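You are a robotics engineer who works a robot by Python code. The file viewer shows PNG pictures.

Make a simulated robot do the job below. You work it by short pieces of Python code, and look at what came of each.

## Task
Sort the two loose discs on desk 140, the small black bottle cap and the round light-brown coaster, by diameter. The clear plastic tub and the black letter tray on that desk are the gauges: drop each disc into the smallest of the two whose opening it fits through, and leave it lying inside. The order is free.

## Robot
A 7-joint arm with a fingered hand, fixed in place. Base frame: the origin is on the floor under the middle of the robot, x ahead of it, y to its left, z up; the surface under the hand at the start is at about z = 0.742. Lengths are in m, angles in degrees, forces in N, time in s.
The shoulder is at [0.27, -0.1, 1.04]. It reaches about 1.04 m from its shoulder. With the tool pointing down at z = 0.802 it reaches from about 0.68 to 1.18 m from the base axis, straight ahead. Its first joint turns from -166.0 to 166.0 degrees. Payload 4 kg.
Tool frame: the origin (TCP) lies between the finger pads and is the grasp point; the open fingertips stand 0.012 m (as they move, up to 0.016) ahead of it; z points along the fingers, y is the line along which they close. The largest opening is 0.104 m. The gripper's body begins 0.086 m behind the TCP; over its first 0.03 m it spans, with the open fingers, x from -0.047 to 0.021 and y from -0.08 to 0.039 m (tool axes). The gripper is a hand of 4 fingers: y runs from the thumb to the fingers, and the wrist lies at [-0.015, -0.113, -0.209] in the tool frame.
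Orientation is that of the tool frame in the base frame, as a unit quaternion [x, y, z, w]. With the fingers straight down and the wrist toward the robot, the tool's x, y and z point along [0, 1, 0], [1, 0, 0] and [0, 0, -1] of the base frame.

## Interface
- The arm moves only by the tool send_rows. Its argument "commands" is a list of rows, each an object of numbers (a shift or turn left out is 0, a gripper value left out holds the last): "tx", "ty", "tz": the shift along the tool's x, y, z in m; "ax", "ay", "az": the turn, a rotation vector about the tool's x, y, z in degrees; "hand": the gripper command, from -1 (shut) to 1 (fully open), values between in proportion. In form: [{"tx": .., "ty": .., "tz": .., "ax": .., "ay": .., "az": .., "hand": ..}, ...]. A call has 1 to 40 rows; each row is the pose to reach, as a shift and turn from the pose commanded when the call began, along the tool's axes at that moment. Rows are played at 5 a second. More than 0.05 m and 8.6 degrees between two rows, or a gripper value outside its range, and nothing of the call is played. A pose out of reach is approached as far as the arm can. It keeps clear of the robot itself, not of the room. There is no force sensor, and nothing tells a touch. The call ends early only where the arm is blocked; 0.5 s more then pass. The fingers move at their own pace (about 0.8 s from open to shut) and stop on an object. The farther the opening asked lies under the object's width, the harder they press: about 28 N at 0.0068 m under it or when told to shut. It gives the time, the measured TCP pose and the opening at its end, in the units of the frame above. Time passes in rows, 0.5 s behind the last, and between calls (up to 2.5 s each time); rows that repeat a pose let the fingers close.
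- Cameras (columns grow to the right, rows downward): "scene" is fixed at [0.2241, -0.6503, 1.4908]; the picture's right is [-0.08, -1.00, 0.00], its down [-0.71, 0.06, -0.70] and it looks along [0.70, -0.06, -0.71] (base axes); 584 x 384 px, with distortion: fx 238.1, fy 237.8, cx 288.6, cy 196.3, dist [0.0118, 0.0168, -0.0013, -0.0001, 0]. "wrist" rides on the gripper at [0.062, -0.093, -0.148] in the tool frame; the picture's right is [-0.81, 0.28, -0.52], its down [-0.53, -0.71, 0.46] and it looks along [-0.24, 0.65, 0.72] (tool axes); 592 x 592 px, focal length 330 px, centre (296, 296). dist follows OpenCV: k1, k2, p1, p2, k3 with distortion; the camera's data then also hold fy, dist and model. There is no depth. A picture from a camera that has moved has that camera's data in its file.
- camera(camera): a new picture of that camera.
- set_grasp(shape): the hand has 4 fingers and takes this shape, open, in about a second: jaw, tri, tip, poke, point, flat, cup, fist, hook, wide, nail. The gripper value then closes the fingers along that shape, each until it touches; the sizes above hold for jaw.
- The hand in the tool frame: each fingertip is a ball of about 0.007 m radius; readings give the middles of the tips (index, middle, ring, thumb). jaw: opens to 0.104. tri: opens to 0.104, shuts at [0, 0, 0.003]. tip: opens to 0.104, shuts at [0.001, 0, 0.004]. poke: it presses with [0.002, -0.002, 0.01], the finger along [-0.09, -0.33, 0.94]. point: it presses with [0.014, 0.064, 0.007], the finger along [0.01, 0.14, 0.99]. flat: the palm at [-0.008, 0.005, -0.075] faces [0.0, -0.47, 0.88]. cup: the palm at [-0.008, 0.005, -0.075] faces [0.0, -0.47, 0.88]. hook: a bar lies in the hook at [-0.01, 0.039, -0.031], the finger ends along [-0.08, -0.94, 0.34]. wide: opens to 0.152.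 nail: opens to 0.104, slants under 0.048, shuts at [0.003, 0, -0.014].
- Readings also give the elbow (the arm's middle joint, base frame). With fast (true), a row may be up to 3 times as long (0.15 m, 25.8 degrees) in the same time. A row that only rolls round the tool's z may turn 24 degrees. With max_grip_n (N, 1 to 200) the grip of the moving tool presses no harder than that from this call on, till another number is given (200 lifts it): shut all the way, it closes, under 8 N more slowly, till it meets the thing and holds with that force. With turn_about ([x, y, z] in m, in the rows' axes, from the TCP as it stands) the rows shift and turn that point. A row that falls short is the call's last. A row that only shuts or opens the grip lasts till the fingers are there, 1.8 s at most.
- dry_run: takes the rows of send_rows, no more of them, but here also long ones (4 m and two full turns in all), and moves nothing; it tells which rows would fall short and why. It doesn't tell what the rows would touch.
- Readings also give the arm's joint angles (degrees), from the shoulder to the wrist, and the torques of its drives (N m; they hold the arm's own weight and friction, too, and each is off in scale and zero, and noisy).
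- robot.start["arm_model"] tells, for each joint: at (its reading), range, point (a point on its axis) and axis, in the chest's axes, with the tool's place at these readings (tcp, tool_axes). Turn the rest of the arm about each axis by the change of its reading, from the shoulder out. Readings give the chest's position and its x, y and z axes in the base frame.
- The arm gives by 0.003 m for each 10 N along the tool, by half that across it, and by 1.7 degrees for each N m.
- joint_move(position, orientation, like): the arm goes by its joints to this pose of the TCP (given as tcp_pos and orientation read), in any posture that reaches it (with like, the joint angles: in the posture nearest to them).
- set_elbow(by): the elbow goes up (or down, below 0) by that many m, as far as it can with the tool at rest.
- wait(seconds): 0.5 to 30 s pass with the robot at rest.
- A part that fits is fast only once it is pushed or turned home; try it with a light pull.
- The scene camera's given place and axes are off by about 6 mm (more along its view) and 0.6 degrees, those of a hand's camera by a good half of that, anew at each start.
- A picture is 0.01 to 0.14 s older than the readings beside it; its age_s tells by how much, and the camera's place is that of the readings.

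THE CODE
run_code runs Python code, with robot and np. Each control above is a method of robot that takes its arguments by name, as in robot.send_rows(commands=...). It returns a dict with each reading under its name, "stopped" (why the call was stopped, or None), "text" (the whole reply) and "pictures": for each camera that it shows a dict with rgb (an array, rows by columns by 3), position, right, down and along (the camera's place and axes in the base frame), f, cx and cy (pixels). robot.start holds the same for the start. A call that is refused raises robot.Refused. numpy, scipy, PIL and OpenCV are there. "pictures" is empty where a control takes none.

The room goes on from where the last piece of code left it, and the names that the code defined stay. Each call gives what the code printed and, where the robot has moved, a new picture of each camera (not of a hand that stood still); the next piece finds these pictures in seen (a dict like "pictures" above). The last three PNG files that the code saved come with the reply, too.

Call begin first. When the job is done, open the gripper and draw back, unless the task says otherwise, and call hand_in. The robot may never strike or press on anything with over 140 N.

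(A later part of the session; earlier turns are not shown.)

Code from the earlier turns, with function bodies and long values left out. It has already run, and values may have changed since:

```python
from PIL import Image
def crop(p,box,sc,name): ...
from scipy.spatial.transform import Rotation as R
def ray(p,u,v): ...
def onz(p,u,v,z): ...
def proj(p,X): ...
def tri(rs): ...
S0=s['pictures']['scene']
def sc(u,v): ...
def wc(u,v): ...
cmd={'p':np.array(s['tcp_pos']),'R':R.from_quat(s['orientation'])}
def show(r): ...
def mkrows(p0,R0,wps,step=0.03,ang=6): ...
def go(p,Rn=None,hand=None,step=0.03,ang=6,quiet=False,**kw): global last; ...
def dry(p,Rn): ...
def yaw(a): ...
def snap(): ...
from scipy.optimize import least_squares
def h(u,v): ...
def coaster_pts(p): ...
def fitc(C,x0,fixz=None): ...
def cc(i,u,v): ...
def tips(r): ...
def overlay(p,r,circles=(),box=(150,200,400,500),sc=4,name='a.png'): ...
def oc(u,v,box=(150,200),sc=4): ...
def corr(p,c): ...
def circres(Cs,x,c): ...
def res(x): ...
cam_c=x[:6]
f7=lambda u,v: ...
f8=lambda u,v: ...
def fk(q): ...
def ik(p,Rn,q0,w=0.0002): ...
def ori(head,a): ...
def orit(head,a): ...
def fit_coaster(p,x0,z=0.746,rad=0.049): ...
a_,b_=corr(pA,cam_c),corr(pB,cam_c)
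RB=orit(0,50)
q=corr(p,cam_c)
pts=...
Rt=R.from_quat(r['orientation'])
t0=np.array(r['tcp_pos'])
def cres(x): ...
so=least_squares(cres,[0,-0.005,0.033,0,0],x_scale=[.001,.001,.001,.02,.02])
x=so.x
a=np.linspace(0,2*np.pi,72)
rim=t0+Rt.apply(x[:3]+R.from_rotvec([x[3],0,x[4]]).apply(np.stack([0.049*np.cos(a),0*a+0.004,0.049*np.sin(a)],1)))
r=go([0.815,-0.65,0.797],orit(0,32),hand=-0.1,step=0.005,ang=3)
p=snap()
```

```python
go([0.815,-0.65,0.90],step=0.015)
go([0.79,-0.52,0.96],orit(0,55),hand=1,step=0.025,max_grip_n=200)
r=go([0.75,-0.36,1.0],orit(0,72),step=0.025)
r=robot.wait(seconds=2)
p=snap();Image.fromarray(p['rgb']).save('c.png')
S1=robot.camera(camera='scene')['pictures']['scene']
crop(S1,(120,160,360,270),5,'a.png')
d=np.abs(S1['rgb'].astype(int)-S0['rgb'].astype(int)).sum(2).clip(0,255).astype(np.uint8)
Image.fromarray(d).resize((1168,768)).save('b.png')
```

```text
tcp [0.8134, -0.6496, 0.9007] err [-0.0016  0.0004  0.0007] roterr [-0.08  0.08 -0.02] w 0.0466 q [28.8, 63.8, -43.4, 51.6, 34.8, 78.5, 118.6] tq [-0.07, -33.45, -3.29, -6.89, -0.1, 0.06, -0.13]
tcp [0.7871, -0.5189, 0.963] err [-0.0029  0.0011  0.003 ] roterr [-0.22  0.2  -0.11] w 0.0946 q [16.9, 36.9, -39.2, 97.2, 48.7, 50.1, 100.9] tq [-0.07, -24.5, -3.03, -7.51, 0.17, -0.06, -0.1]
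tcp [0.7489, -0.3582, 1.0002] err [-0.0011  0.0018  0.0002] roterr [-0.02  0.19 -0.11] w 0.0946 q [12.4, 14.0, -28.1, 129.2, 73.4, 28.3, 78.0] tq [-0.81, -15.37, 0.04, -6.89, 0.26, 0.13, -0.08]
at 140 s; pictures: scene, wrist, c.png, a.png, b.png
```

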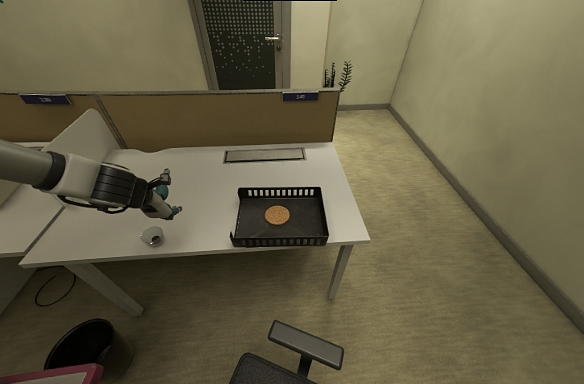

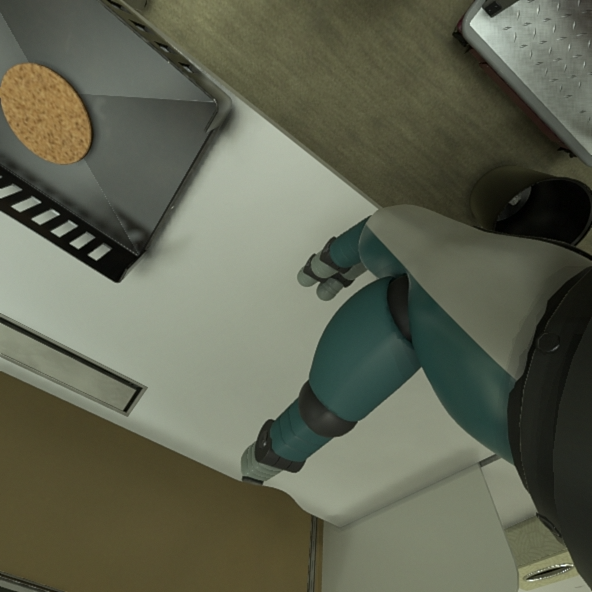

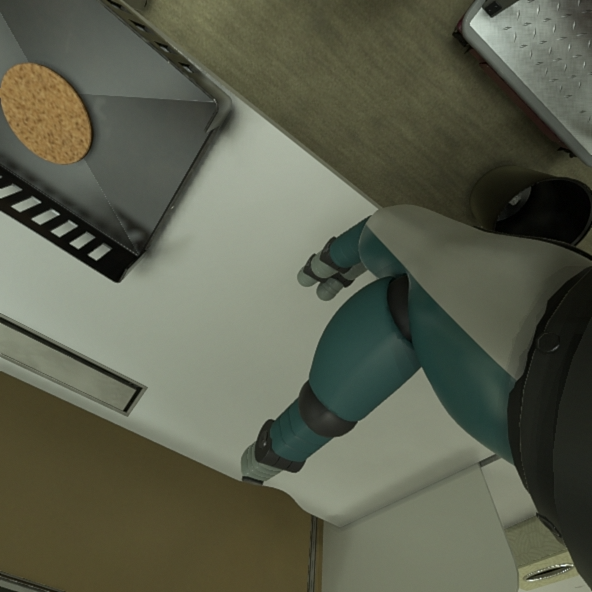

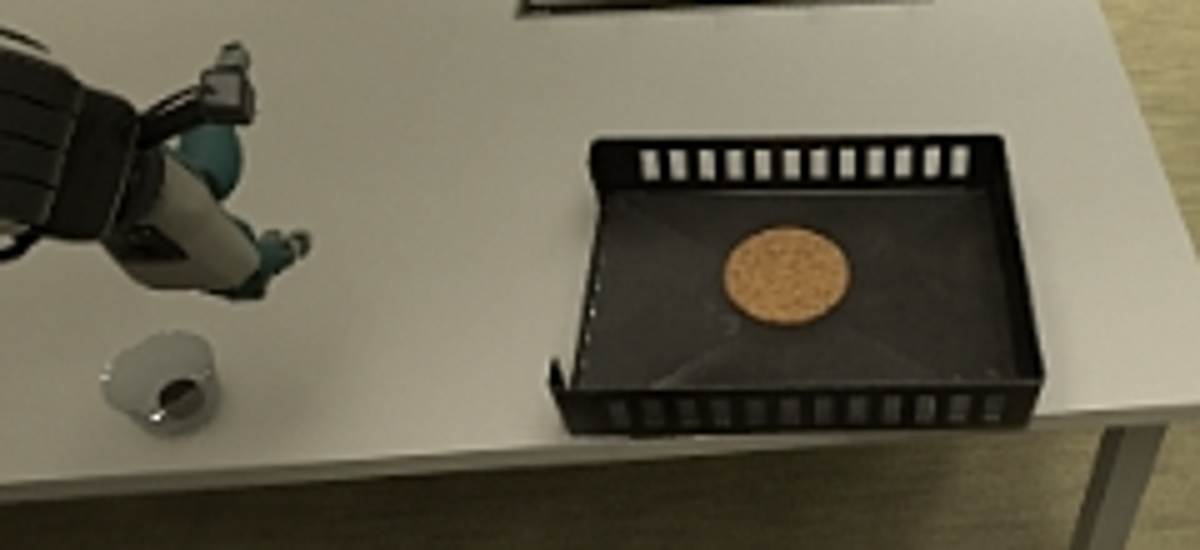

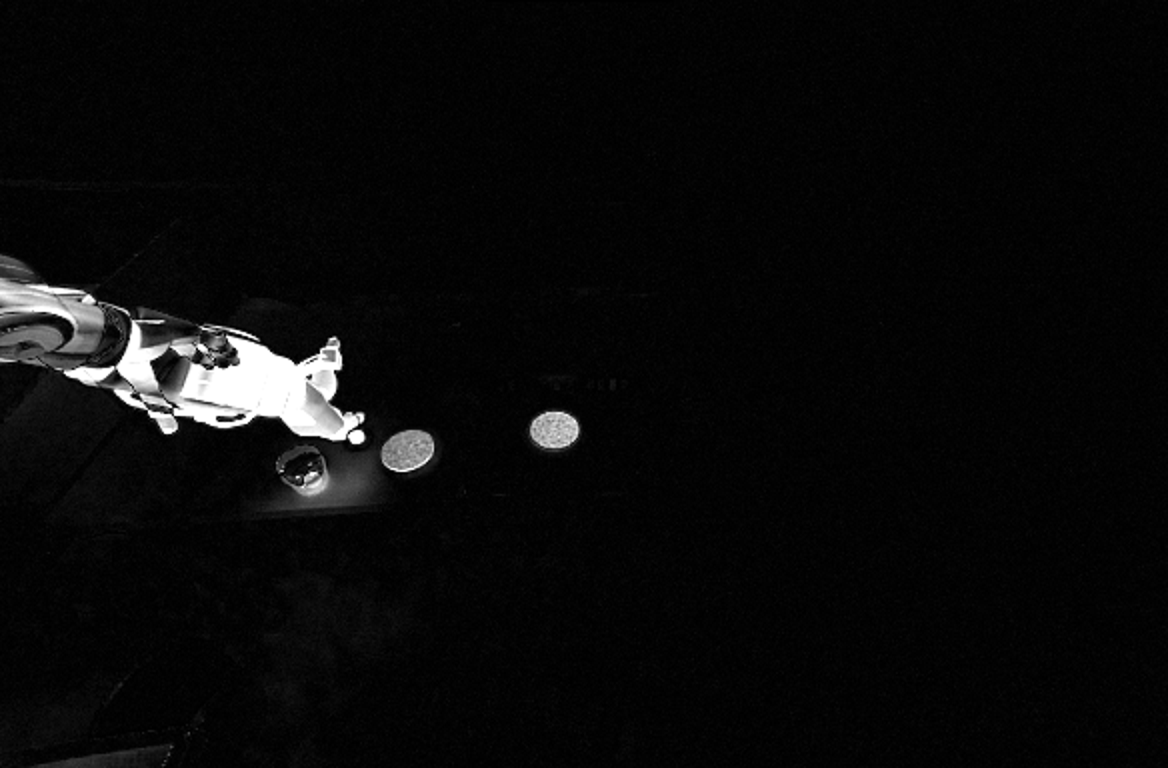

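Request:
hand_in()

```text
Handed in.
```

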